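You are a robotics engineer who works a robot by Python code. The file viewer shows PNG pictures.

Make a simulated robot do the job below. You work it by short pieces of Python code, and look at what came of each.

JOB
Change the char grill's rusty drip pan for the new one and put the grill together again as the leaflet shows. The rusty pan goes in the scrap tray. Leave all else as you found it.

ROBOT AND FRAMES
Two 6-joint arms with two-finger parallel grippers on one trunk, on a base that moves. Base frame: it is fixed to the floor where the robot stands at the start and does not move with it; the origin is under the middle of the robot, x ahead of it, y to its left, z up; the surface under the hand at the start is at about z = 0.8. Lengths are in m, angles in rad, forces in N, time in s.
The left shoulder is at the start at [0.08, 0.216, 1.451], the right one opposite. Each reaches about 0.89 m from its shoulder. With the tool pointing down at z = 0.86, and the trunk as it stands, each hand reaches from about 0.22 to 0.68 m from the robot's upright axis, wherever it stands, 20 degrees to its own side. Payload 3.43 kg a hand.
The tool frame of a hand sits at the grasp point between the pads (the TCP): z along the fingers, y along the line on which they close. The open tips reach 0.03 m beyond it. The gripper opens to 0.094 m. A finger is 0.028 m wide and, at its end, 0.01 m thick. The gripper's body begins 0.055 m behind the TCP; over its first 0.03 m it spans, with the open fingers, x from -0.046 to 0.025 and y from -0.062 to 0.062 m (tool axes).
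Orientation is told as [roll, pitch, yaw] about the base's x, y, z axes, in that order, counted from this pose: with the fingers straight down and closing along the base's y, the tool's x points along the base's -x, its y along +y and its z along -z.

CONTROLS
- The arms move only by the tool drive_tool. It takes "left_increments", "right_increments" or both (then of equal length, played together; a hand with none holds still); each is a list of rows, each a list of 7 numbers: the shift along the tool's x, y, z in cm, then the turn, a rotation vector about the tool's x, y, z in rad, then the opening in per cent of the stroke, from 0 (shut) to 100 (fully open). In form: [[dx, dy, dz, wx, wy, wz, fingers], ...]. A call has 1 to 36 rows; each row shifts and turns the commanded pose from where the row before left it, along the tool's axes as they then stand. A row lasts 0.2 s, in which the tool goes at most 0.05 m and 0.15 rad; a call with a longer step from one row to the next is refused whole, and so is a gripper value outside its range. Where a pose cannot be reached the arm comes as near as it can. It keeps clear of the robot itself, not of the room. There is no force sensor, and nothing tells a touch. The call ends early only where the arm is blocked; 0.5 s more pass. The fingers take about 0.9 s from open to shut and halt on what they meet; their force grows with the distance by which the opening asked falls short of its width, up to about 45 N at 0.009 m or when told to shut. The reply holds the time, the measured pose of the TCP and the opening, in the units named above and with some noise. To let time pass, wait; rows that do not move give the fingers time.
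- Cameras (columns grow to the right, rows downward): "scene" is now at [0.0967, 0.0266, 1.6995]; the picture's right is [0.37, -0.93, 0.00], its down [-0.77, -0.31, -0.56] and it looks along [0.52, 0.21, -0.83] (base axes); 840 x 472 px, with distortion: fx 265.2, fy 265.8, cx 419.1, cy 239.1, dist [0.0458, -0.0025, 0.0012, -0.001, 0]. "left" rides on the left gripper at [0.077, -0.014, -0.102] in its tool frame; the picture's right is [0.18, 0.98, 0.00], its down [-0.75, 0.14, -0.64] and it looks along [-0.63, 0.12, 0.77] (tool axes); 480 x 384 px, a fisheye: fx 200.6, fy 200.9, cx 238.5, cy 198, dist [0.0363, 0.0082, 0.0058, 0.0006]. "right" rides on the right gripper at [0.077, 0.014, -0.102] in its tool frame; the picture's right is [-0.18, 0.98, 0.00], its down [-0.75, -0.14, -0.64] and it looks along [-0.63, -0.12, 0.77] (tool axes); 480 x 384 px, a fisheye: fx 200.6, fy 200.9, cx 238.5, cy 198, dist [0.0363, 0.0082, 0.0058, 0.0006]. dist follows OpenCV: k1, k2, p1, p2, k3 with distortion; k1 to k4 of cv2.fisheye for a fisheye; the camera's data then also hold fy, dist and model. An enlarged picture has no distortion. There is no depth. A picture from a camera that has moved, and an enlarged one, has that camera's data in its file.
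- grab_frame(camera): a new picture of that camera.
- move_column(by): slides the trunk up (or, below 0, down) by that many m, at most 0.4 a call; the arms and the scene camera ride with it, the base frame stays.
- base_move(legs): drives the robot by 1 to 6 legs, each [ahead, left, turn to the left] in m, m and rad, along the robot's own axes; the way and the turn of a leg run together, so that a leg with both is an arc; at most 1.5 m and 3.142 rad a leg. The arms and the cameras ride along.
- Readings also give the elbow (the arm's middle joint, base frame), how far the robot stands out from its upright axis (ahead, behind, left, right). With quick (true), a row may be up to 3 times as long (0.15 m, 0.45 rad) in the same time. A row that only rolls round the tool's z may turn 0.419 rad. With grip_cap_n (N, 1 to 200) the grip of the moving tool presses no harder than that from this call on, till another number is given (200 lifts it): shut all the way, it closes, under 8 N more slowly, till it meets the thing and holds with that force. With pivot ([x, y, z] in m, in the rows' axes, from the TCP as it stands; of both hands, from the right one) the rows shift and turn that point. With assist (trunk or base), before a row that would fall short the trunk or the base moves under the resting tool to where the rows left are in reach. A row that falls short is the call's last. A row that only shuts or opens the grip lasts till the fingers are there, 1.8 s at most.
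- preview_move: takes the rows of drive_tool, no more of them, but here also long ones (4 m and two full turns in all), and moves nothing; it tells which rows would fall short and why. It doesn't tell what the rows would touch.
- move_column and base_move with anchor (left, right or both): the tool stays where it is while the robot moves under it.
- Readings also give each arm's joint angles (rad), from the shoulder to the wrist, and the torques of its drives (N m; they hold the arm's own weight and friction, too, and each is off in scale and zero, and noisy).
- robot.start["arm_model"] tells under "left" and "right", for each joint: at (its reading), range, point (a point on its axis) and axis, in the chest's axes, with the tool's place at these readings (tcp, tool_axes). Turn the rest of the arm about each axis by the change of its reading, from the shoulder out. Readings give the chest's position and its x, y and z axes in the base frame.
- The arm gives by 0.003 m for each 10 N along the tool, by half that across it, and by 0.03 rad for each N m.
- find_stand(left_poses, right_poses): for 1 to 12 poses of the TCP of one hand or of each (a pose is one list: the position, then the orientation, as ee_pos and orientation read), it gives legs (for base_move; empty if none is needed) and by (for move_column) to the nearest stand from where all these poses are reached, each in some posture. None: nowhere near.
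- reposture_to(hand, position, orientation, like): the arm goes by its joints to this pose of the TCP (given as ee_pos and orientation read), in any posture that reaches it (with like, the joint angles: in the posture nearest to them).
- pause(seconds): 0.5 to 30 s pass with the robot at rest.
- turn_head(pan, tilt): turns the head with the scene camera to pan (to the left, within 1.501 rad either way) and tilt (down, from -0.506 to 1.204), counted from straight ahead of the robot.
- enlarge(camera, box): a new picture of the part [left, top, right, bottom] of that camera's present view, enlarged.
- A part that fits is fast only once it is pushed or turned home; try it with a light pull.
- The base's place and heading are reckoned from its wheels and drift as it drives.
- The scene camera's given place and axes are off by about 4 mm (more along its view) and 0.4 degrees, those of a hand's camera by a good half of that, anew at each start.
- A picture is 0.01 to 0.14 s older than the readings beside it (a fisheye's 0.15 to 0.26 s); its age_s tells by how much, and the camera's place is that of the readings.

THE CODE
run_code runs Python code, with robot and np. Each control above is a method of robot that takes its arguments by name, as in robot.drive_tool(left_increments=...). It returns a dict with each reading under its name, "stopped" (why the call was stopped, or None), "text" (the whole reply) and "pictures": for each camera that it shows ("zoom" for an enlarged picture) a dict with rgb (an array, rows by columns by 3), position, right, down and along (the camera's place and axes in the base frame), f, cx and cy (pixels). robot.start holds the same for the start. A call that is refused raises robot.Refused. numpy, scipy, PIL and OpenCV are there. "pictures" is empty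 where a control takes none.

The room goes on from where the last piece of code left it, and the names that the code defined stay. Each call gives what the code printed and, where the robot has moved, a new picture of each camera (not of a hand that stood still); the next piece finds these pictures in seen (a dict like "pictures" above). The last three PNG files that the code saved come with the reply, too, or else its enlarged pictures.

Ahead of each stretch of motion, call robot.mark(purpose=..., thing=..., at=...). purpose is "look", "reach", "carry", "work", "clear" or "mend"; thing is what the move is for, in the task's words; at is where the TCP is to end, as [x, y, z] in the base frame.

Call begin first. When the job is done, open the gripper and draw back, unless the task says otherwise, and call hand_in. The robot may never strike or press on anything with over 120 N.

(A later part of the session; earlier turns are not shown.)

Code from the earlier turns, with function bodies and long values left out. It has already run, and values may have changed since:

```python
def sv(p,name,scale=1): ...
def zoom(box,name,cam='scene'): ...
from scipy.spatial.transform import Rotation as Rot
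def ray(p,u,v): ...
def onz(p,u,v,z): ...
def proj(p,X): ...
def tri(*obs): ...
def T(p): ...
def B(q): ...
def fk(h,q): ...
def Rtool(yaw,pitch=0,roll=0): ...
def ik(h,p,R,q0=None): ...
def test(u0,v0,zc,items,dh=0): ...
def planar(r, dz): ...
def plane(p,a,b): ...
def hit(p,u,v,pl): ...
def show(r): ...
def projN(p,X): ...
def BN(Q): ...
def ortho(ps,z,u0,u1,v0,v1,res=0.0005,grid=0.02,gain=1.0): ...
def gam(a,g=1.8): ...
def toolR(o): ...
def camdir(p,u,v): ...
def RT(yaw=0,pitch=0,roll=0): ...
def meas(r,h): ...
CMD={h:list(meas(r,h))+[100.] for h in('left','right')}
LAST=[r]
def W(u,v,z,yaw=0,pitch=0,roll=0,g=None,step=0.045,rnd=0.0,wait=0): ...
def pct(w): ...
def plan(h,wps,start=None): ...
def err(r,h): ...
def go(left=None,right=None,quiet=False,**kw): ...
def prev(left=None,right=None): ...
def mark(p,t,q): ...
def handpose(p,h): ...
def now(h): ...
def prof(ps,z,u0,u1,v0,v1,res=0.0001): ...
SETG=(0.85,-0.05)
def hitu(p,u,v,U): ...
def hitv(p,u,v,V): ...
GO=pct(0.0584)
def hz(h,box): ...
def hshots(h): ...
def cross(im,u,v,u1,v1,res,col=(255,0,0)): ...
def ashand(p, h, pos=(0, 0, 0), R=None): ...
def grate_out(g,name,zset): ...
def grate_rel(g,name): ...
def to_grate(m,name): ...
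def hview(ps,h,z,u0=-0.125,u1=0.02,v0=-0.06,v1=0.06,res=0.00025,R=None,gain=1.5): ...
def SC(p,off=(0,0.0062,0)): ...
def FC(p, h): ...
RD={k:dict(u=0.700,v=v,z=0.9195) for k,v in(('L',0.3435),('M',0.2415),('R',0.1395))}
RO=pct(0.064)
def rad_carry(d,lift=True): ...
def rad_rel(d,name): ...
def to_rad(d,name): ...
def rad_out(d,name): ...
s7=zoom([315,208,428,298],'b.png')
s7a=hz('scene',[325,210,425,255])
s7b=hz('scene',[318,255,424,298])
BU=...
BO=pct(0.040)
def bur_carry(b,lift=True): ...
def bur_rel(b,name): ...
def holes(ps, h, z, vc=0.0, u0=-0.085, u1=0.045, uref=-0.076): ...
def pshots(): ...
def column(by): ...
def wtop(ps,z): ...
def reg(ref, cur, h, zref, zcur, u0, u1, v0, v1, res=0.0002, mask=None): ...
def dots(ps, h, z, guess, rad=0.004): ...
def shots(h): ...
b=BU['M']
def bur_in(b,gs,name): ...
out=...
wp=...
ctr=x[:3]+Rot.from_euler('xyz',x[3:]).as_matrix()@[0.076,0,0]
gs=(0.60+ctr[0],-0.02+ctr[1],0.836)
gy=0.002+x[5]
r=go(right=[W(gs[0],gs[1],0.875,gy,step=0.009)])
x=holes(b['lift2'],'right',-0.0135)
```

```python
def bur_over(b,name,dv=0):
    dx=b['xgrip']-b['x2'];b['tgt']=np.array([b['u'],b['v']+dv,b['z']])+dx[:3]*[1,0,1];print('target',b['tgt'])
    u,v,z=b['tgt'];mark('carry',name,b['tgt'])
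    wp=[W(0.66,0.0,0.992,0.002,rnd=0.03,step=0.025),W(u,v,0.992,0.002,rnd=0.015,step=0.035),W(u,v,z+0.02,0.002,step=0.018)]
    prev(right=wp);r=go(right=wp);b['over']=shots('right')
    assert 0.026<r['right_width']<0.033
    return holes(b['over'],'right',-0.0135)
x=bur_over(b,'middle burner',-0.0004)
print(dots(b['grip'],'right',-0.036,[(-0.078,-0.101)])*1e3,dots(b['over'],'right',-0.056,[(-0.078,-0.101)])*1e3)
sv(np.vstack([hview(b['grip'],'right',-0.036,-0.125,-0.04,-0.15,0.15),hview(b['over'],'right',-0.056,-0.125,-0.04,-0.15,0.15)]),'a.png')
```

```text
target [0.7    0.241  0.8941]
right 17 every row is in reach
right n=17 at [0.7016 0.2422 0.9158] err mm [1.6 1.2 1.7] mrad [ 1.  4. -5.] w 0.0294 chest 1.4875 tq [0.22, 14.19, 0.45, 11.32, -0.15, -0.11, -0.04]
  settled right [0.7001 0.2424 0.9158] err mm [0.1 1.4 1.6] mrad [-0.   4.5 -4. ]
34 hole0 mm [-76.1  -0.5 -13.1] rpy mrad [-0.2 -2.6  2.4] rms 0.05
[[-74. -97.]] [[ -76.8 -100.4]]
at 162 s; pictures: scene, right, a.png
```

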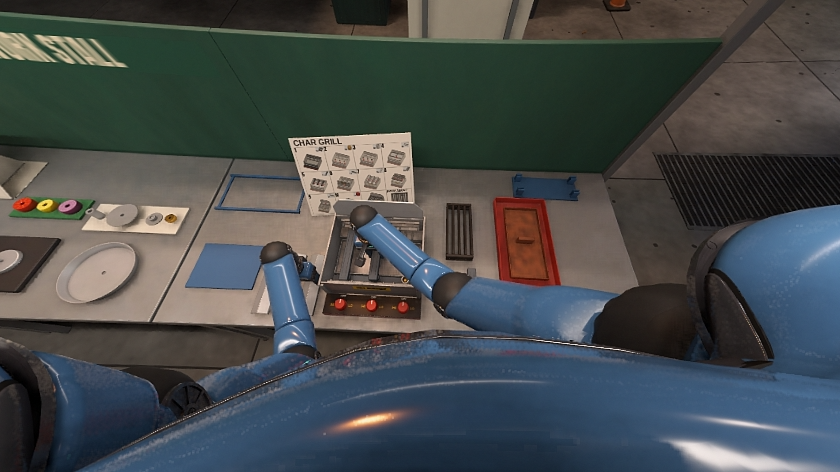

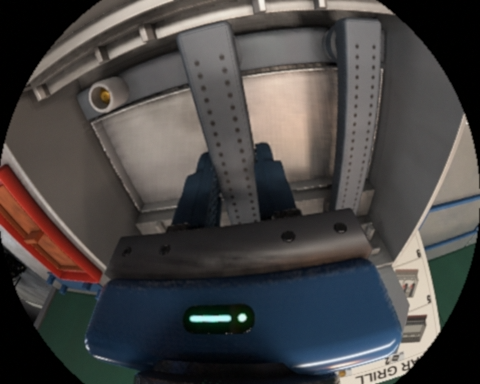

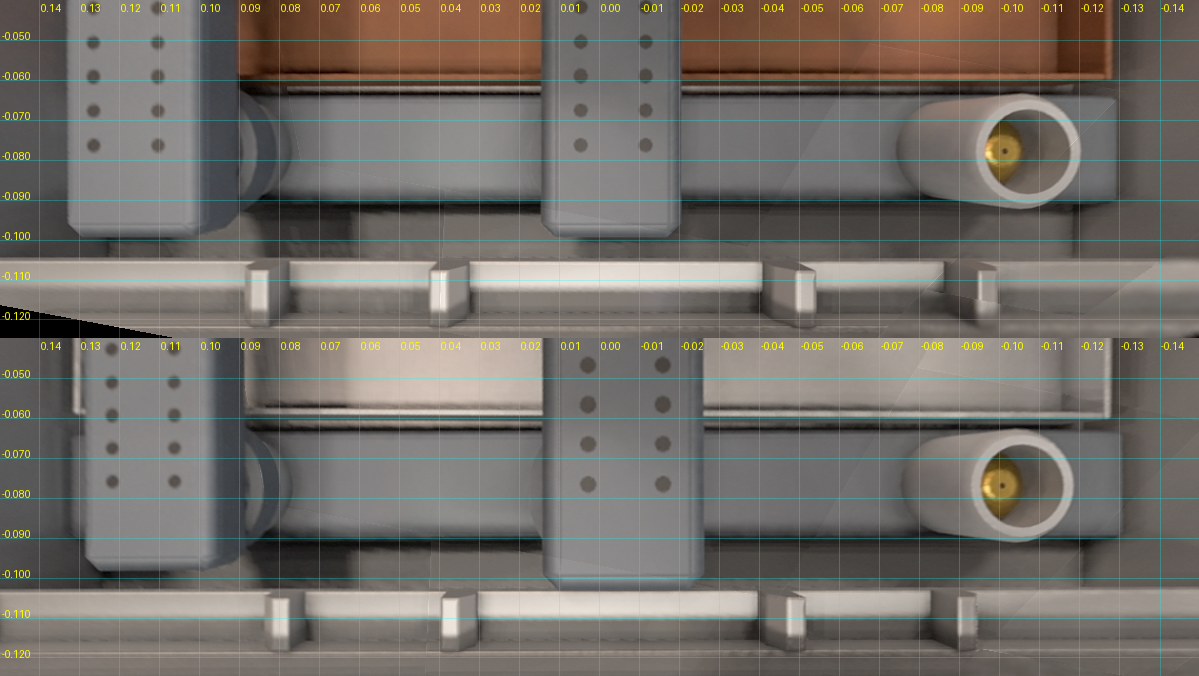

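```python
def bur_seat(b,name,du=0,dv=0):
    u,v,z=b['tgt']+[du,dv,-0.0005];b['fin']=(u,v,z)
    r=go(right=[W(u,v,z,0.002,step=0.006)]);b['in']=shots('right');x=holes(b['in'],'right',-0.0135)
    e=T(handpose(b['in'][-1],'right')[0])[2]-z
    assert e<0.0045 and abs(x[4]-b['x2'][4])<0.012,(e,x)
    mark('clear',name,(u,v,0.99))
    r=go(right=[W(u,v,z,0.002,g=BO)]);b['rel2']=shots('right');x=holes(b['rel2'],'right',-0.0135)
bur_seat(b,'middle burner',0.0007)
sv(np.vstack([hview(b[k],'right',-0.036,-0.125,-0.04,-0.15,0.15) for k in('grip','rel2')]),'a.png')
print(holes(b['grip'],'right',-0.0135,vc=0.102,u1=0.0));print(holes(b['rel2'],'right',-0.0135,vc=0.102,u1=0.0))
```

```text
right n=5 at [0.7011 0.2407 0.8952] err mm [ 0.4 -0.3  1.6] mrad [ 1.  2. -5.] w 0.0294 chest 1.4875 tq [0.74, 14.66, -0.04, 8.96, 0.15, -0.27, -0.2]
  settled right [0.7008 0.2415 0.896 ] err mm [0.1 0.5 2.4] mrad [ 1.8  1.9 -3.5]
34 hole0 mm [-76.1  -0.5 -12.9] rpy mrad [ 3.2 -0.7  2.1] rms 0.18
right n=1 at [0.7015 0.241  0.8948] err mm [ 0.8 -0.   1.2] mrad [ 1.  2. -5.] w 0.0403 chest 1.4875 tq [0.37, 13.71, 0.2, 8.99, -0.01, -0.1, -0.11]
  settled right [0.7012 0.2418 0.8957] err mm [0.5 0.8 2.1] mrad [ 1.9  1.9 -3.2]
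34 hole0 mm [-76.3  -0.6 -13. ] rpy mrad [ 3.7 -1.8  2.3] rms 0.1
22 hole0 mm [-76.1 102.5 -14.4] rpy mrad [-10.7  -4.    0.1] rms 0.04
[-0.0761  0.1025 -0.0144 -0.0107 -0.004   0.0001]
22 hole0 mm [-76.7 102.5 -13.1] rpy mrad [-9.4 -0.7  2.8] rms 0.04
[-0.0767  0.1025 -0.0131 -0.0094 -0.0007  0.0028]
at 164 s; pictures: scene, right, a.png
```

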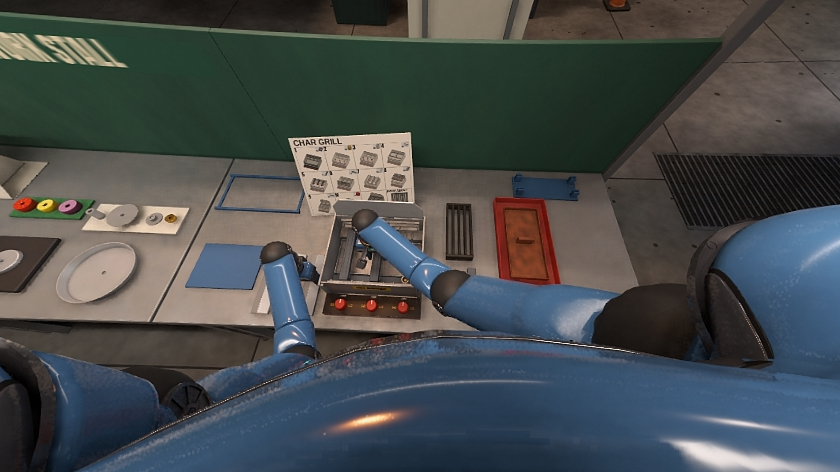

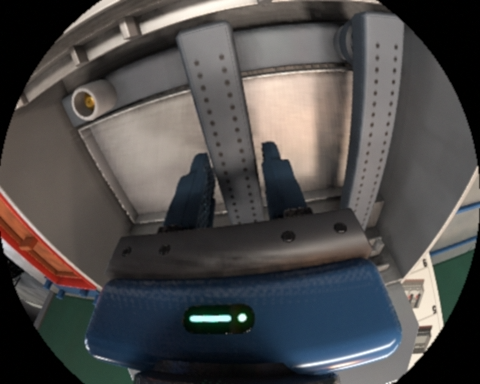

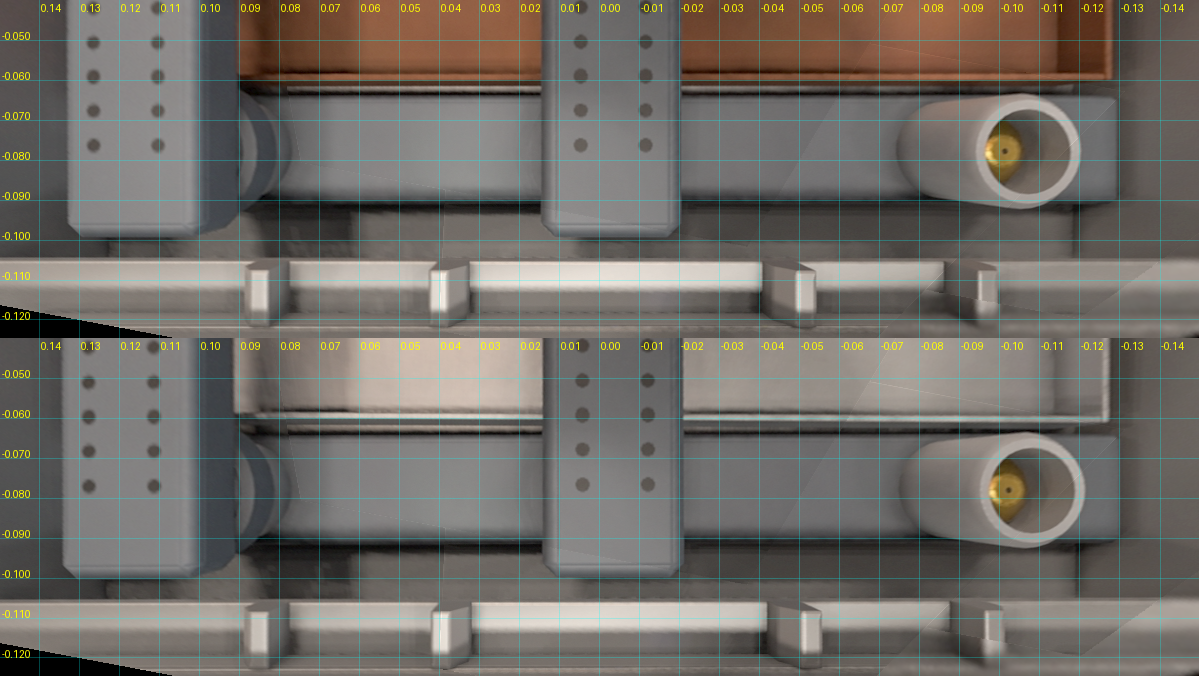

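```python
b=BU['R']
mark('reach','right burner',(0.60,-0.095,0.836))
c0=T(CMD['right'][0])
wp=[W(c0[0],c0[1],0.992,0.002,step=0.028,rnd=0.025),W(0.66,0.0,0.992,0.002,rnd=0.04),W(0.60,-0.095,0.91,0.002,rnd=0.02),W(0.60,-0.095,0.866,0.002,step=0.025)]
r=go(right=wp);b['hov3']=shots('right');x=holes(b['hov3'],'right',-0.045)
ctr=x[:3]+Rot.from_euler('xyz',x[3:]).as_matrix()@[0.076,0,0]
gs=(0.60+ctr[0],-0.095+ctr[1],0.836);gy=0.002+x[5];print(gs,gy)
assert abs(ctr[0])<0.01 and abs(ctr[1])<0.004
r=go(right=[W(*gs,gy,step=0.012)])
r=go(right=[W(*gs,gy,g=0)]);b['grip2']=shots('right');b['x2']=holes(b['grip2'],'right',-0.0135)
assert 0.026<r['right_width']<0.033
mark('carry','right burner',(b['u'],b['v'],b['z']))
r=go(right=[W(gs[0],gs[1],0.875,gy,step=0.009)]);b['lift2']=shots('right');x=holes(b['lift2'],'right',-0.0135)
assert 0.026<r['right_width']<0.033 and abs(x[2]-b['x2'][2])<0.002
print(b['xgrip']*1e3)
x=bur_over(b,'right burner')
holes(b['grip'],'right',-0.0135,vc=0.102,u1=0.0);holes(b['over'],'right',-0.0335,vc=0.102,u1=0.0)
sv(np.vstack([hview(b['grip'],'right',-0.036,-0.125,-0.04,-0.07,0.22),hview(b['over'],'right',-0.056,-0.125,-0.04,-0.07,0.22)]),'a.png')
```

```text
right n=15 at [ 0.5995 -0.0941  0.8682] err mm [-0.5  0.9  2.2] mrad [ 1.  2. -5.] w 0.0403 chest 1.4875 tq [0.16, 2.5, 0.33, 9.37, -0.17, -0.19, -0.11]
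  settled right [ 0.598  -0.0935  0.8661] err mm [-2.   1.5  0.1] mrad [ 0.   3.7 -3. ]
34 hole0 mm [-76.   -1.1 -43.2] rpy mrad [ 3.4 -3.5  1.7] rms 0.05
(np.float64(0.5999878502024105), np.float64(-0.09593247661969734), 0.836) 0.0036700037720101336
right n=4 at [ 0.5996 -0.0949  0.838 ] err mm [-0.4  1.   2. ] mrad [ 1.   2.  -6.7] w 0.0403 chest 1.4875 tq [0.89, 3.28, -0.06, 9.5, -0.1, -0.06, -0.12]
right n=1 at [ 0.5988 -0.0953  0.838 ] err mm [-1.2  0.6  2. ] mrad [-1.   1.  -8.7] w 0.0293 chest 1.4875 tq [0.05, 2.8, 0.16, 8.08, -0.13, -0.19, -0.02]
  settled right [ 0.5973 -0.0946  0.8369] err mm [-2.7  1.3  0.9] mrad [ 0.1  1.4 -5.2]
34 hole0 mm [-75.6  -0.4 -12.8] rpy mrad [ 2.7 -0.4  0.1] rms 0.06
right n=6 at [ 0.6    -0.0954  0.8774] err mm [-0.   0.6  2.4] mrad [-1.   2.  -8.7] w 0.0293 chest 1.4874 tq [-0.26, 3.78, 0.48, 10.55, -0.14, -0.11, -0.09]
  settled right [ 0.5987 -0.0953  0.8769] err mm [-1.3  0.6  1.9] mrad [-0.2  0.9 -5.8]
34 hole0 mm [-75.6  -0.3 -12.8] rpy mrad [-2.3  0.  -0.5] rms 0.07
[-75.7064  -0.2817 -13.6278  -4.4194  -6.093    0.0257]
target [0.7008 0.1398 0.8942]
right 16 every row is in reach
right n=16 at [0.7021 0.1407 0.9157] err mm [1.2 0.9 1.5] mrad [-1.  2. -7.] w 0.0293 chest 1.4875 tq [0.34, 11.56, 0.25, 11.38, -0.15, -0.15, -0.1]
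  settled right [0.7002 0.1406 0.9142] err mm [-0.7  0.8  0. ] mrad [ 0.1  1.7 -5. ]
34 hole0 mm [-75.5  -0.3 -13. ] rpy mrad [ 2.4 -1.9  0.5] rms 0.07
22 hole0 mm [-75.8 102.9 -13.9] rpy mrad [-9.2 -6.6 -1.7] rms 0.05
22 hole0 mm [-76.5 101.  -35. ] rpy mrad [-6.3 -5.4  0.4] rms 0.04
at 174 s; pictures: scene, right, a.png
```

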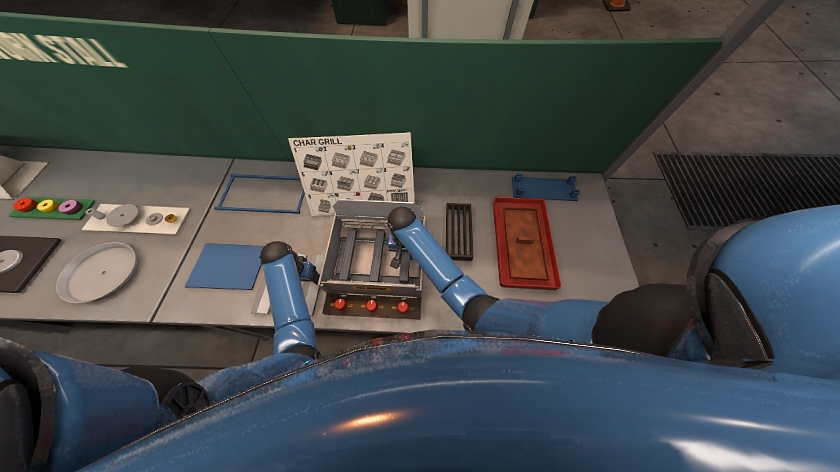

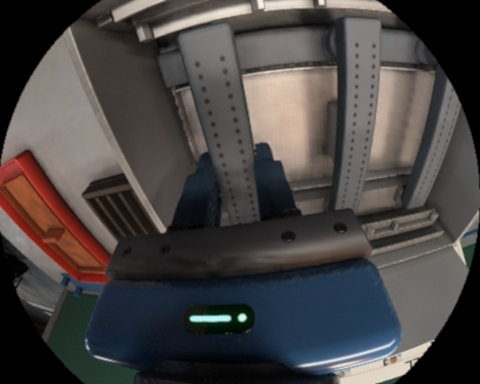

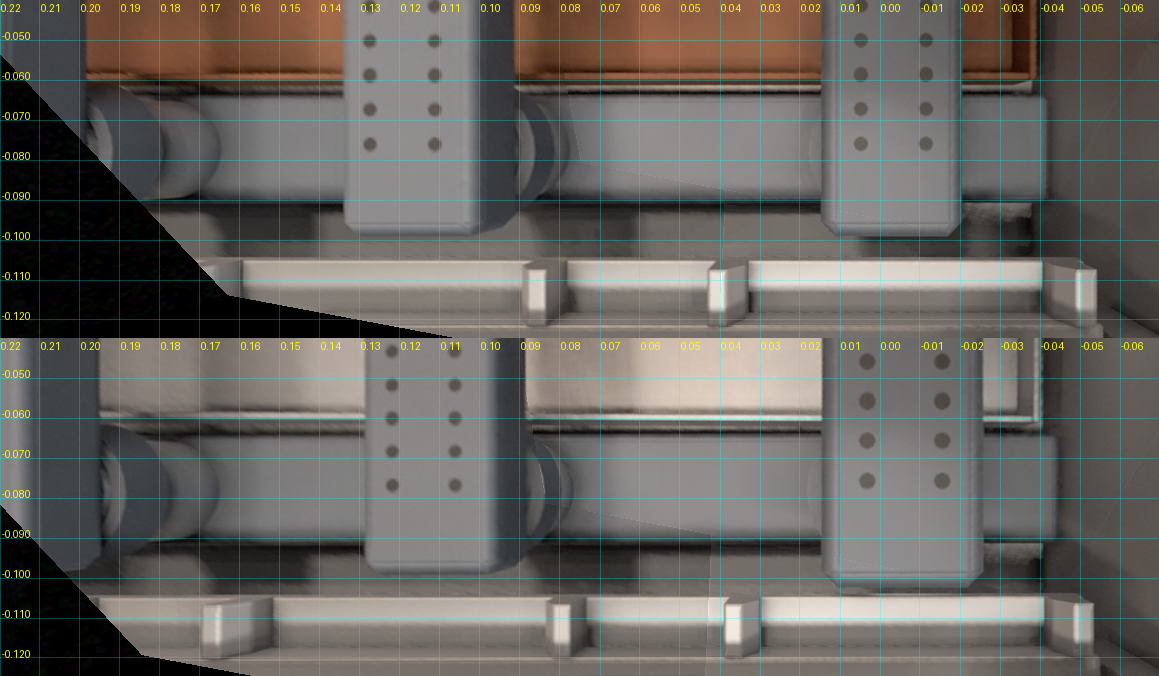

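```python
def bur_seat(b,name,du=0,dv=0):
    u,v,z=b['tgt']+[du,dv,-0.0005];b['fin']=(u,v,z)
    r=go(right=[W(u,v,z+0.016,0.002,step=0.005,rnd=0.002),W(u,v,z,0.002,step=0.006)]);b['in']=shots('right');x=holes(b['in'],'right',-0.0135)
    e=T(handpose(b['in'][-1],'right')[0])[2]-z
    assert e<0.0045 and abs(x[4]-b['x2'][4])<0.012,(e,x)
    mark('clear',name,(u,v,0.99))
    r=go(right=[W(u,v,z,0.002,g=BO)]);b['rel2']=shots('right');x=holes(b['rel2'],'right',-0.0135)
bur_seat(b,'right burner',-0.0008,-0.0014)
holes(b['rel2'],'right',-0.0135,vc=0.102,u1=0.0)
sv(np.vstack([hview(b[k],'right',-0.036,-0.125,-0.04,-0.07,0.22) for k in('grip','rel2')]),'a.png')
```

```text
right n=5 at [0.7021 0.1382 0.8971] err mm [ 2.  -0.2  3.4] mrad [-1.  2. -7.] w 0.0293 chest 1.4875 tq [0.59, 10.87, 0.54, 11.25, -0.03, -0.07, -0.07]
  settled right [0.7006 0.1389 0.8958] err mm [0.6 0.5 2.1] mrad [ 0.3  0.6 -5.3]
34 hole0 mm [-75.5  -0.3 -13. ] rpy mrad [ 1.4 -2.2  0.3] rms 0.06
right n=1 at [0.7004 0.1401 0.897 ] err mm [0.4 1.7 3.3] mrad [-1.  2. -7.] w 0.0406 chest 1.4875 tq [0.52, 10.46, 0.19, 9.12, -0.06, -0.08, -0.1]
  settled right [0.6987 0.1385 0.8957] err mm [-1.3  0.1  2. ] mrad [ 1.2  2.9 -4.2]
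34 hole0 mm [-75.1  -0.3 -13.2] rpy mrad [ 1.8 -3.9 -0.2] rms 0.06
22 hole0 mm [-74.7 102.9 -13.1] rpy mrad [-6.2 -0.6  2.4] rms 0.04
at 176 s; pictures: scene, right, a.png
```

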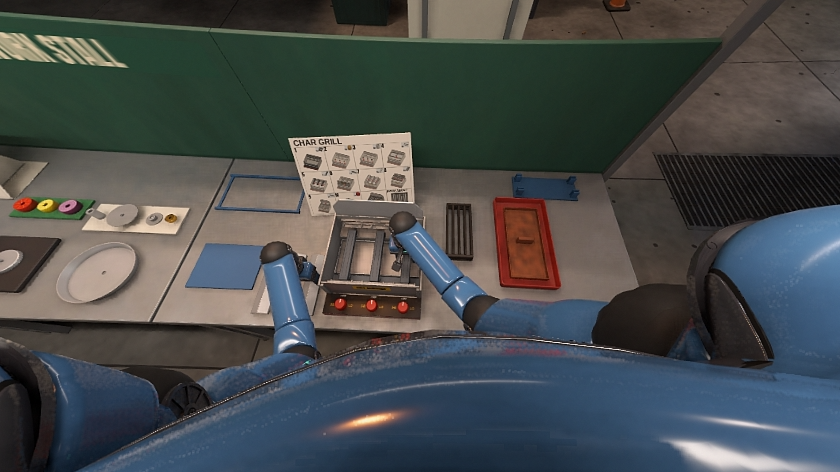

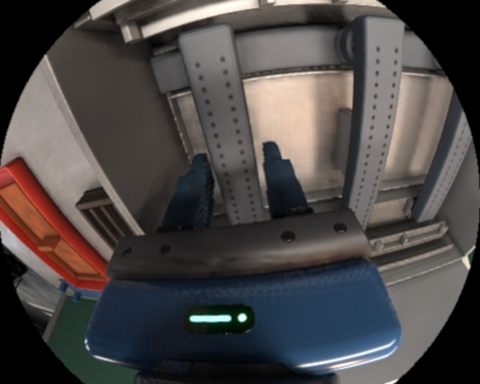

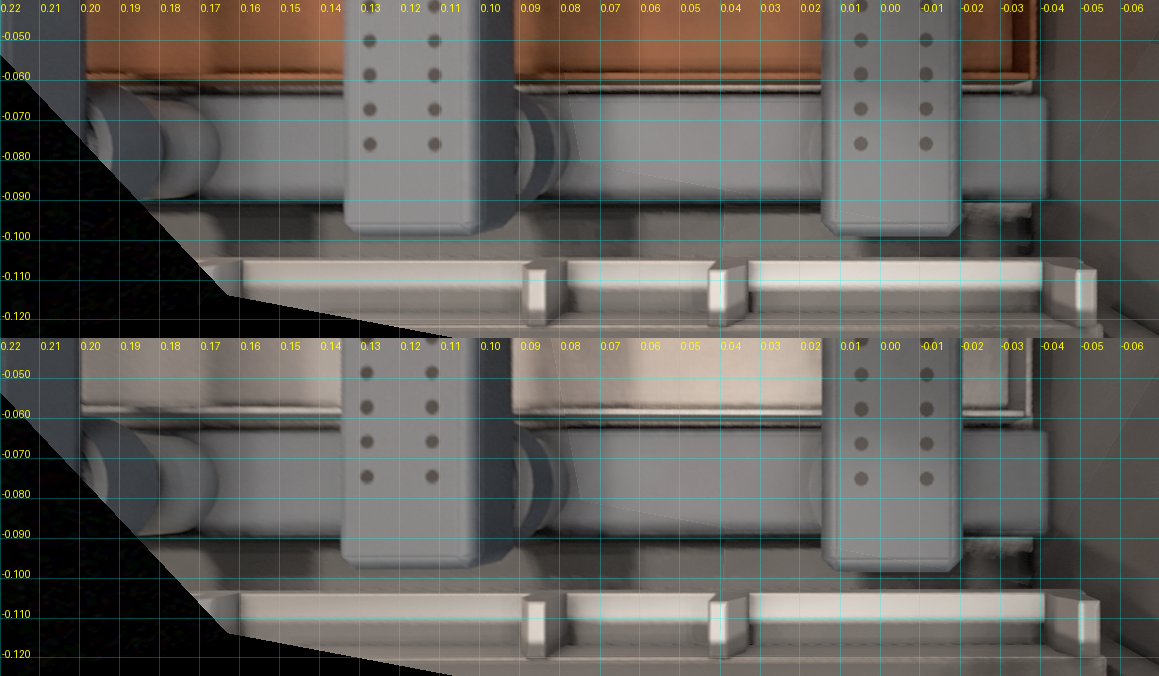

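```python
c0=T(CMD['right'][0])
mark('clear','right burner',(*SETG,0.875))
wr=[W(c0[0],c0[1],0.992,0.002,step=0.028,rnd=0.025),W(0.72,-0.03,0.992,0.002,g=GO,rnd=0.05),W(*SETG,0.92,0.002,rnd=0.02),W(*SETG,0.875,0.002,step=0.025)]
r=go(right=wr)
s10=zoom([315,208,428,298],'b.png')
s10a=hz('scene',[325,210,425,255]);s10b=hz('scene',[318,255,424,298])
A=np.array(ortho([SC(s7a),SC(s7b),SC(s7)],0.882,0.59,0.82,0.10,0.38,0.0004,grid=0.02,gain=1.4));C=np.array(ortho([SC(s10a),SC(s10b),SC(s10)],0.882,0.59,0.82,0.10,0.38,0.0004,grid=0.02,gain=1.4))
sv(np.hstack([A,C]),'c.png')
d=RD['R'];d['hov2']=shots('left')
sv(np.hstack([hview(d['rel'],'left',-0.02,gain=1.1),hview(d['hov2'],'left',-0.02-0.0315,gain=1.1)]),'a.png')
```

```text
right n=13 at [ 0.8505 -0.0512  0.8763] err mm [ 0.5 -1.2  1.3] mrad [ 1.  5. -6.] w 0.0585 chest 1.4875 tq [0.64, 12.69, -0.13, 8.86, -0.17, -0.23, -0.13]
  settled left [0.6092 0.4719 0.861 ] err mm [-0.8 -0.1 -1. ] mrad [-1.4 -1.2  2. ]
at 179 s; pictures: scene, right, b.png, c.png, a.png
```

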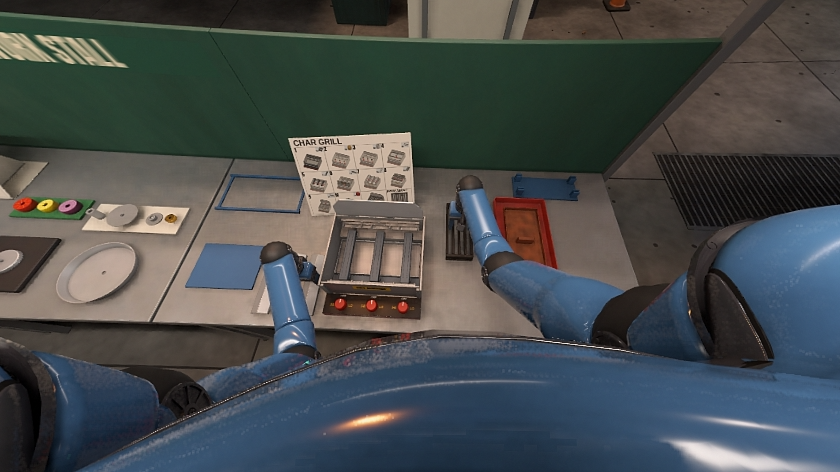

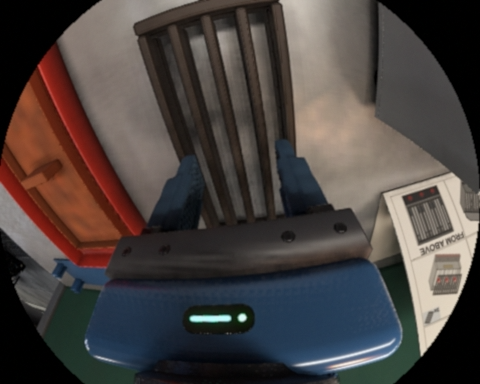

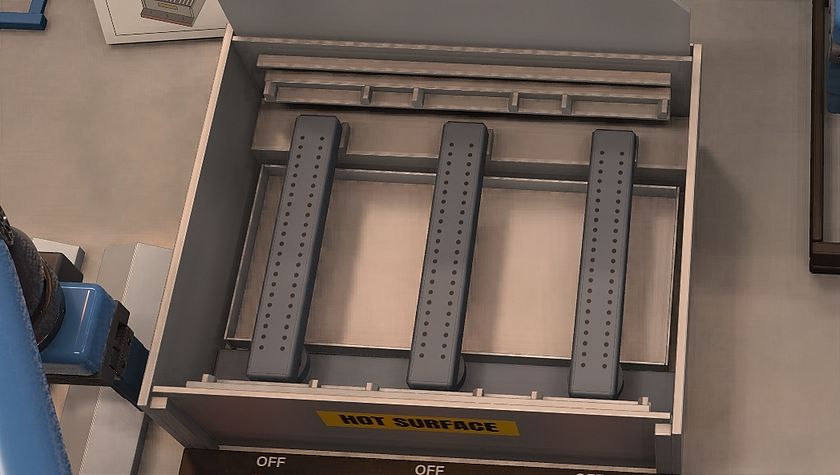

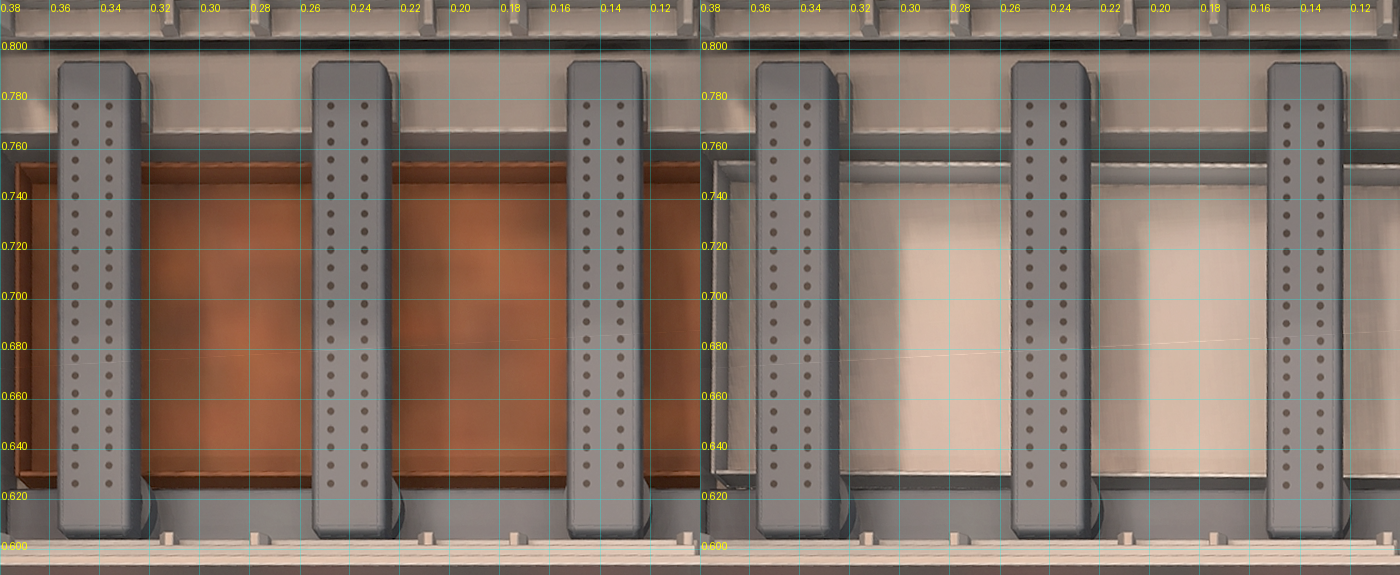

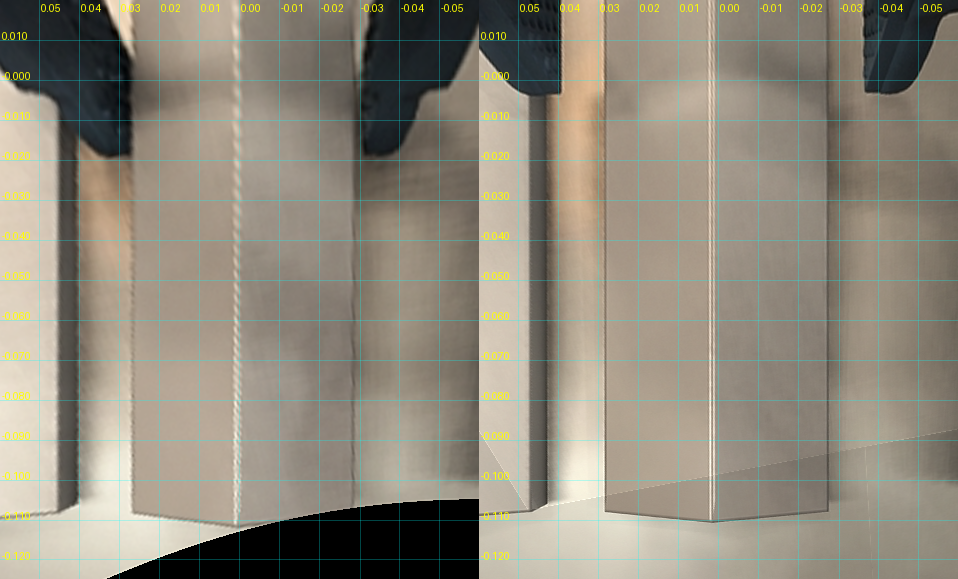

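```python
def rad_up(d,name,du=0,dv=0):
    su,sv_,sz=d['set'];su+=du;sv_+=dv;sz+=0.0007
    mark('reach',name,(su,sv_,sz))
    r=go(left=[W(su,sv_,sz,0,step=0.012)])
    r=go(left=[W(su,sv_,sz,0,g=0)])
    assert 0.052<r['left_width']<0.059
    mark('carry',name,(d['u'],d['v'],d['z']))
    r=go(left=[W(su,sv_,sz+0.04,0,step=0.01)]);d['lift2']=shots('left')
    assert 0.052<r['left_width']<0.059
    wp=[W(0.675,min(sv_,0.50),0.988,0,rnd=0.035,step=0.028),W(d['u'],d['v'],0.988,0,rnd=0.012,step=0.038),W(d['u'],d['v'],0.953,0,step=0.016)]
    prev(left=wp);r=go(left=wp);d['over']=shots('left')
    assert 0.052<r['left_width']<0.059
def rad_cmp(d):
    a=np.hstack([hview(d['grip'],'left',-0.02,-0.125,-0.06,-0.075,0.075,gain=1.1),hview(d['over'],'left',-0.02,-0.125,-0.06,-0.075,0.075,gain=1.1)])
    b=np.hstack([hview(d['hov'],'left',0.915-0.9515,-0.135,-0.07,-0.075,0.075,gain=1.1),hview(d['over'],'left',0.915-0.953,-0.135,-0.07,-0.075,0.075,gain=1.1)])
    c=np.hstack([hview(d['hov'],'left',0.899-0.9515,-0.135,-0.07,-0.075,0.075,gain=1.1),hview(d['over'],'left',0.899-0.953,-0.135,-0.07,-0.075,0.075,gain=1.1)])
    sv(np.vstack([a,b,c]),'a.png')
d=RD['R'];rad_up(d,'right radiant',0,0.001);rad_cmp(d)
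```

```text
left n=4 at [0.6095 0.4728 0.8319] err mm [-0.5 -0.2  0.7] mrad [-5.  1.  3.] w 0.0634 chest 1.4875 tq [-2.53, 8.43, -0.17, 8.43, 0.0, 0.1, -0.23]
left n=1 at [0.6097 0.4727 0.8323] err mm [-0.3 -0.3  1.1] mrad [-4.  1.  3.] w 0.0555 chest 1.4875 tq [-2.38, 8.87, -0.22, 7.78, -0.12, 0.19, -0.18]
left n=6 at [0.6092 0.4733 0.8712] err mm [-0.8  0.3 -0. ] mrad [-4.  1.  3.] w 0.0555 chest 1.4875 tq [-2.24, 9.44, -0.18, 9.23, 0.03, -0.09, -0.24]
  settled left [0.6084 0.473  0.8701] err mm [-1.6  0.  -1.1] mrad [-2.7 -0.3  2.2]
left 17 every row is in reach
left n=17 at [0.7015 0.1383 0.9533] err mm [1.5 0.1 0.3] mrad [-4.  1.  3.] w 0.0555 chest 1.4875 tq [-2.41, 11.62, -0.12, 9.59, -0.02, 0.08, -0.23]
  settled left [0.6997 0.1377 0.9527] err mm [-0.3 -0.5 -0.3] mrad [-3.5  0.3  1.4]
at 187 s; pictures: scene, left, a.png
```

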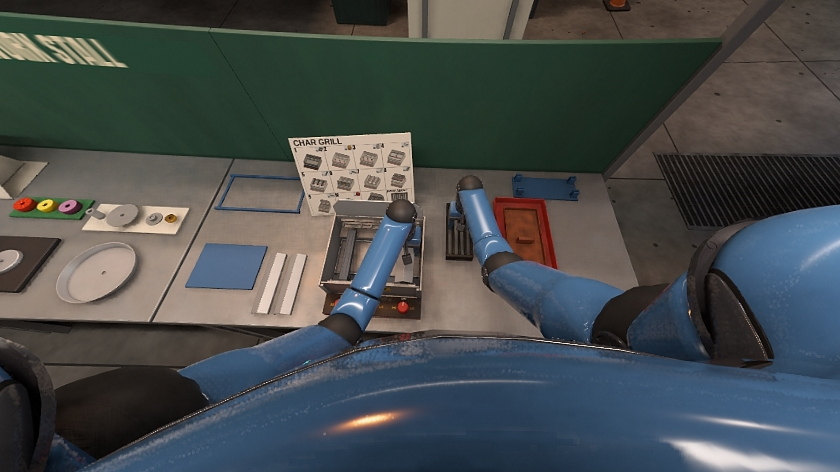

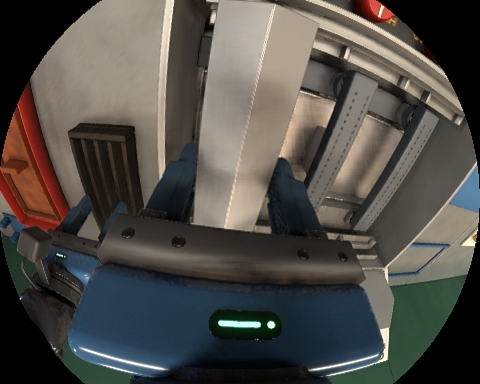

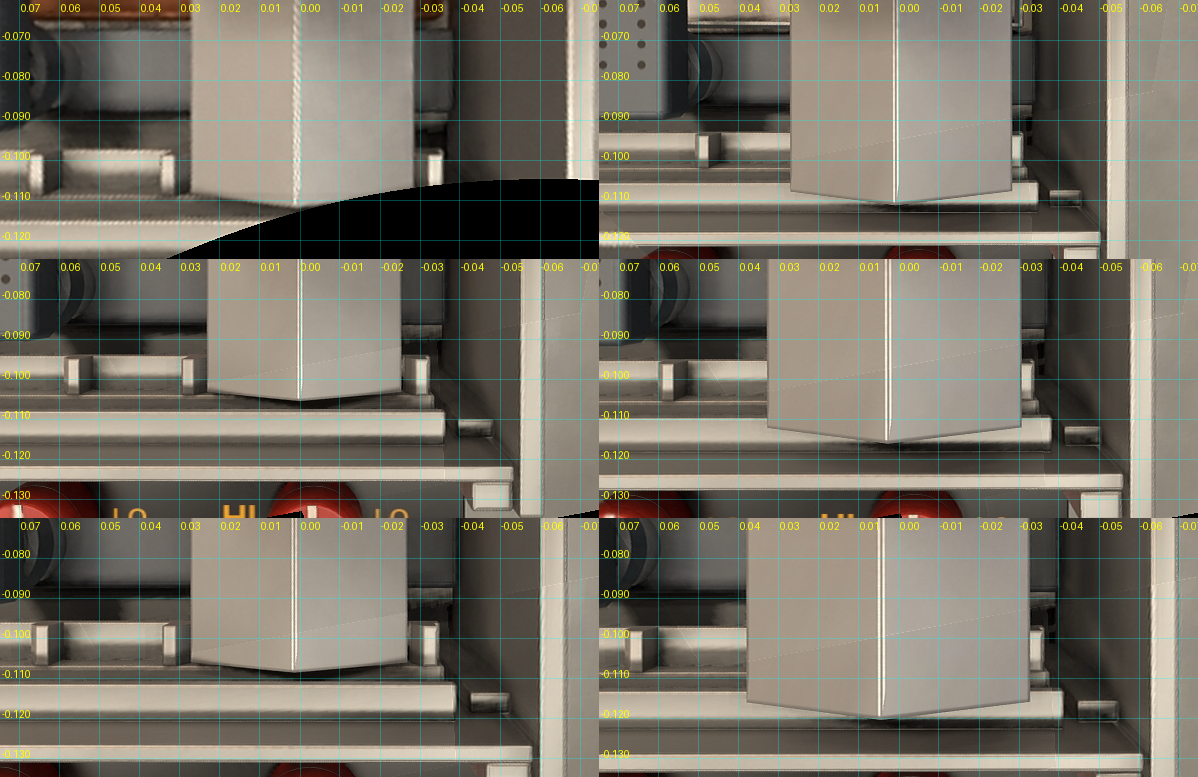

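```python
def rad_seat(d,name,du=0,dv=0):
    u,v,z=d['u']+du,d['v']+dv,d['z']-0.0002
    r=go(left=[W(u,v,0.948,0,step=0.005,rnd=0.002),W(u,v,z,0,step=0.007)]);d['in']=shots('left')
    t,Rt=handpose(d['in'][-1],'left');e=T(t)[2]-z;er=Rot.from_matrix(Rt@RT().T).as_rotvec()
    assert e<0.003 and np.abs(er).max()<0.012,(e,er)
    mark('clear',name,(u,v,0.99))
    r=go(left=[W(u,v,z,0,g=RO)]);d['rel2']=shots('left')
def to_slot(d,name):
    c0=T(CMD['left'][0]);su,sv_,sz=d['set'];mark('reach',name,d['set'])
    wp=[W(c0[0],c0[1],0.988,0,step=0.025,rnd=0.02),W(0.675,min(sv_,0.50),0.988,0,rnd=0.04),W(su,sv_,0.905,0,rnd=0.02),W(su,sv_,0.862,0,step=0.025)]
    r=go(left=wp);d['hov2']=shots('left')
rad_seat(d,'right radiant')
m=RD['M'];to_slot(m,'middle radiant')
sv(np.hstack([hview(d['grip'],'left',-0.02,gain=1.1),hview(d['rel2'],'left',-0.02,gain=1.1),hview(m['hov2'],'left',-0.02-0.0315,gain=1.1)]),'a.png')
e=zoom([315,208,428,298],'b.png')
```

```text
left n=7 at [0.7014 0.1383 0.9212] err mm [1.4 0.1 1.9] mrad [-4. -1.  3.] w 0.0555 chest 1.4874 tq [-2.15, 11.07, -0.1, 7.69, -0.05, 0.05, -0.24]
  settled left [0.6998 0.139  0.9212] err mm [-0.2  0.8  1.9] mrad [-1.9 -1.9  3.3]
left n=1 at [0.6997 0.1386 0.9198] err mm [-0.3  0.4  0.5] mrad [-4. -1.  3.] w 0.0643 chest 1.4873 tq [-2.12, 11.6, -0.13, 8.4, 0.02, 0.08, -0.25]
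  settled left [0.7001 0.1385 0.9197] err mm [0.1 0.3 0.4] mrad [-1.6 -0.7  1.5]
left n=16 at [0.6086 0.5469 0.8609] err mm [-1.4 -0.1 -1.1] mrad [-5.  1.  3.] w 0.0643 chest 1.4876 tq [-1.82, 10.6, -0.16, 7.86, -0.09, 0.07, -0.27]
  settled left [0.6095 0.5471 0.8611] err mm [-0.5  0.1 -0.9] mrad [-3.9  0.4  1.4]
at 193 s; pictures: scene, left, a.png, b.png
```

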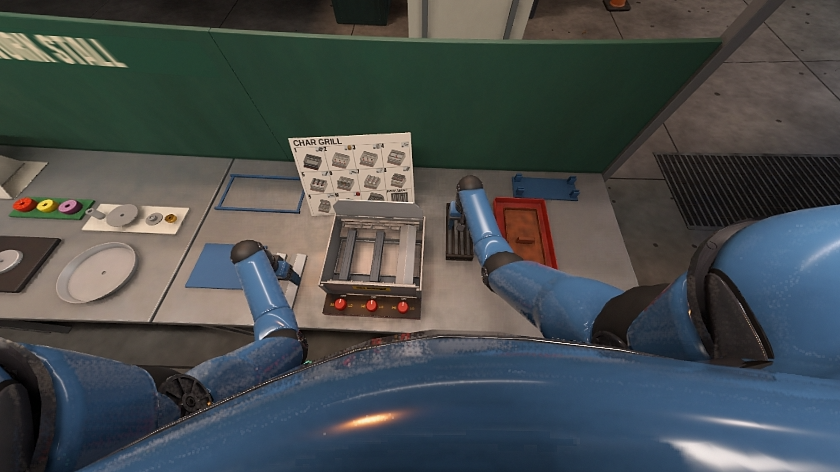

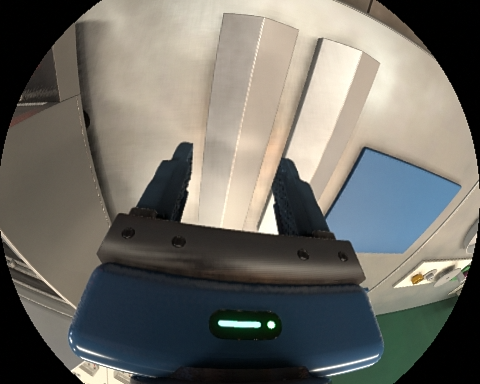

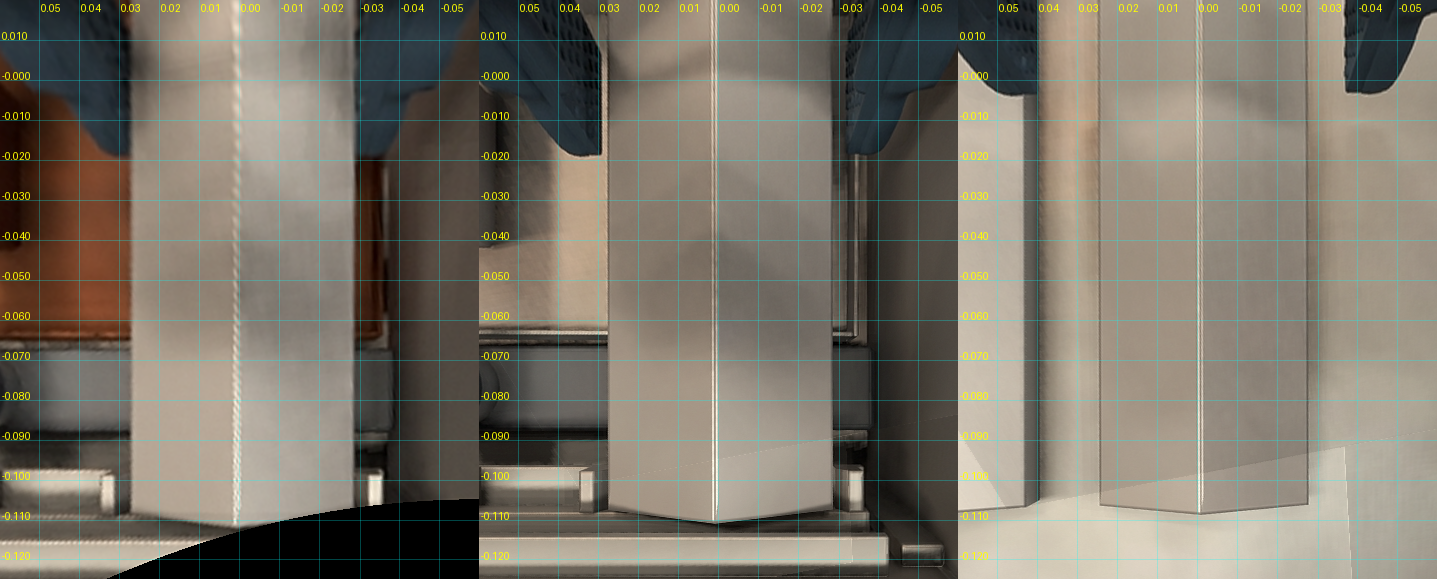

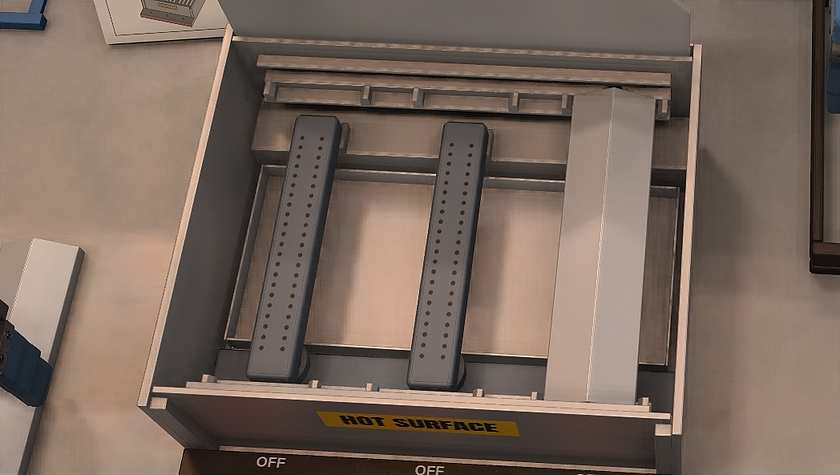

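```python
def rad_up(d,name,du=0,dv=0):
    su,sv_,sz=d['set'];su+=du;sv_+=dv;sz+=0.0007
    r=go(left=[W(su,sv_,sz,0,step=0.012)])
    r=go(left=[W(su,sv_,sz,0,g=0)])
    assert 0.052<r['left_width']<0.059
    mark('carry',name,(d['u'],d['v'],d['z']))
    r=go(left=[W(su,sv_,sz+0.04,0,step=0.01)]);d['lift2']=shots('left')
    assert 0.052<r['left_width']<0.059
    wp=[W(0.675,min(sv_,0.50),0.988,0,rnd=0.035,step=0.028),W(d['u'],d['v'],0.988,0,rnd=0.012,step=0.038),W(d['u'],d['v'],0.953,0,step=0.016,wait=1)]
    prev(left=wp);r=go(left=wp);d['over']=shots('left')
    assert 0.052<r['left_width']<0.059
def rad_cmp(d):
    a=np.hstack([hview(d['grip'],'left',-0.02,-0.125,-0.06,-0.075,0.075,gain=1.1),hview(d['over'],'left',-0.02,-0.125,-0.06,-0.075,0.075,gain=1.1)])
    b=np.hstack([hview(d['grip'],'left',0.915-0.9195,-0.135,-0.07,-0.075,0.075,gain=1.1),hview(d['over'],'left',0.915-0.953,-0.135,-0.07,-0.075,0.075,gain=1.1)])
    c=np.hstack([hview(d['grip'],'left',0.899-0.9195,-0.135,-0.07,-0.075,0.075,gain=1.1),hview(d['over'],'left',0.899-0.953,-0.135,-0.07,-0.075,0.075,gain=1.1)])
    sv(np.vstack([a,b,c]),'a.png')
d=RD['M'];rad_up(d,'middle radiant');rad_cmp(d)
```

```text
left n=4 at [0.6096 0.5488 0.831 ] err mm [-0.4  1.8 -0.2] mrad [-4. -1.  3.] w 0.0643 chest 1.4876 tq [-1.75, 10.08, -0.26, 8.18, -0.01, 0.11, -0.28]
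left n=1 at [0.6092 0.5489 0.8307] err mm [-0.8  1.9 -0.5] mrad [-5.  1.  3.] w 0.0555 chest 1.4888 tq [-2.28, 10.54, 0.0, 7.95, -0.05, 0.26, -0.22]
left n=6 at [0.6098 0.5491 0.8723] err mm [-0.2  2.1  1.1] mrad [-2.  1.  3.] w 0.0555 chest 1.4888 tq [-2.11, 11.16, -0.16, 9.27, 0.02, -0.05, -0.25]
  settled left [0.6103 0.5473 0.8714] err mm [0.3 0.3 0.2] mrad [ 0.  -1.4  1.7]
left 16 every row is in reach
left n=16 at [0.7003 0.241  0.9525] err mm [ 0.3  1.  -0.5] mrad [-2.  1.  3.] w 0.0555 chest 1.4888 tq [-1.96, 11.19, -0.28, 9.67, 0.05, -0.03, -0.28]
  settled left [0.6997 0.2411 0.9527] err mm [-0.3  1.1 -0.3] mrad [0.4 0.5 1.3]
at 201 s; pictures: scene, left, a.png
```

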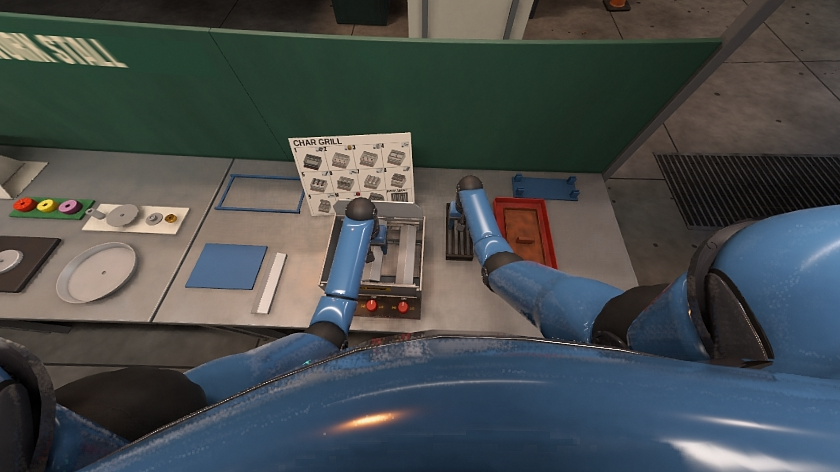

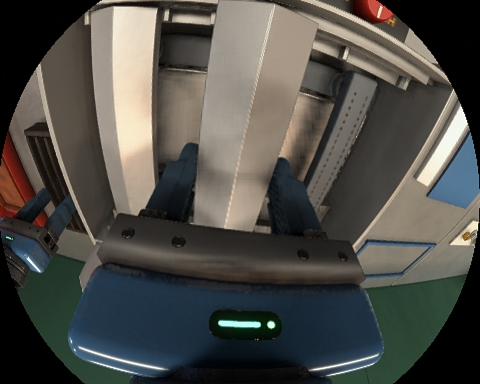

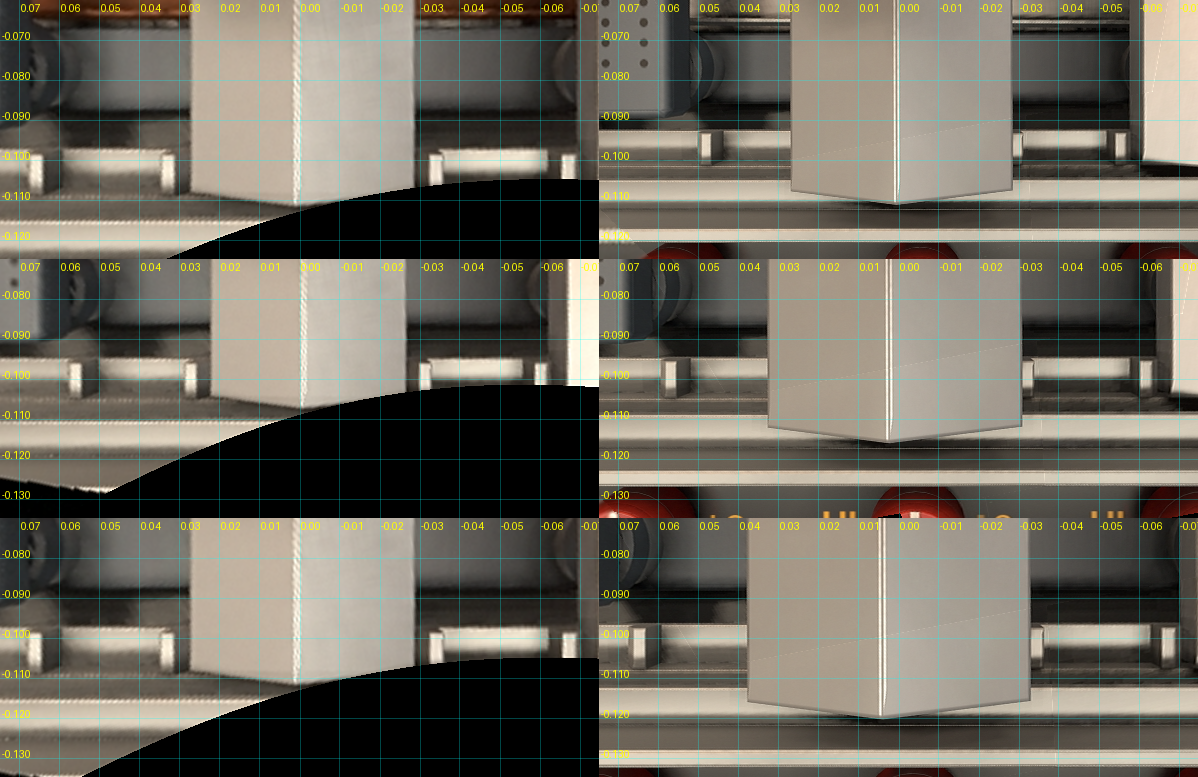

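```python
rad_seat(d,'middle radiant',0.0008,-0.0005)
m=RD['L'];to_slot(m,'left radiant')
sv(np.hstack([hview(d['grip'],'left',-0.02,gain=1.1),hview(d['rel2'],'left',-0.02,gain=1.1),hview(m['hov2'],'left',-0.02-0.0315,gain=1.1)]),'c.png')
e=zoom([315,208,428,298],'b.png')
d=RD['L'];rad_up(d,'left radiant');rad_cmp(d)
```

```text
left n=7 at [0.7019 0.2406 0.9207] err mm [1.1 1.1 1.4] mrad [-5. -1.  3.] w 0.0555 chest 1.4889 tq [-2.5, 8.86, -0.26, 7.68, -0.02, -0.26, -0.21]
  settled left [0.7002 0.2391 0.9204] err mm [-0.6 -0.4  1.1] mrad [-2.2 -0.7  0.6]
left n=1 at [0.7012 0.2415 0.9198] err mm [0.4 2.  0.5] mrad [-5.  1.  3.] w 0.0646 chest 1.4887 tq [-2.28, 10.48, -0.18, 8.27, -0.03, 0.11, -0.23]
  settled left [0.6995 0.2393 0.9193] err mm [-1.3 -0.2 -0. ] mrad [-4.2 -0.5  2.5]
left n=15 at [0.6083 0.6223 0.863 ] err mm [-1.7  0.3  1. ] mrad [-5.  1.  3.] w 0.0646 chest 1.4888 tq [-2.29, 12.31, -0.17, 8.34, -0.08, 0.03, -0.21]
  settled left [0.6084 0.6221 0.862 ] err mm [-1.6  0.1 -0. ] mrad [-3.1  0.9  2.2]
left n=4 at [0.6089 0.6217 0.8311] err mm [-1.1 -0.3 -0.1] mrad [-5.  1.  3.] w 0.0646 chest 1.4888 tq [-1.99, 12.94, -0.12, 7.68, 0.01, 0.08, -0.27]
left n=1 at [0.6087 0.6218 0.8313] err mm [-1.3 -0.2  0.1] mrad [-1. -1.  2.] w 0.0553 chest 1.4888 tq [-2.32, 12.61, -0.13, 7.97, 0.15, 0.11, -0.26]
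left n=6 at [0.6089 0.6224 0.8721] err mm [-1.1  0.4  0.9] mrad [-0.  1.  3.] w 0.0553 chest 1.4888 tq [-2.25, 13.42, -0.22, 8.49, 0.01, 0.07, -0.27]
  settled left [0.6089 0.6223 0.8718] err mm [-1.1  0.3  0.6] mrad [ 1.1  0.5 -0.8]
left 15 every row is in reach
left n=15 at [0.6998 0.3424 0.9536] err mm [-0.2  0.6  0.6] mrad [-0.  1.  3.] w 0.0553 chest 1.4888 tq [-2.44, 11.4, -0.09, 9.08, -0.02, 0.1, -0.22]
  settled left [0.6992 0.343  0.9531] err mm [-0.8  1.2  0.1] mrad [-0.  -0.6  1.2]
at 214 s; pictures: scene, left, c.png, b.png, a.png
```

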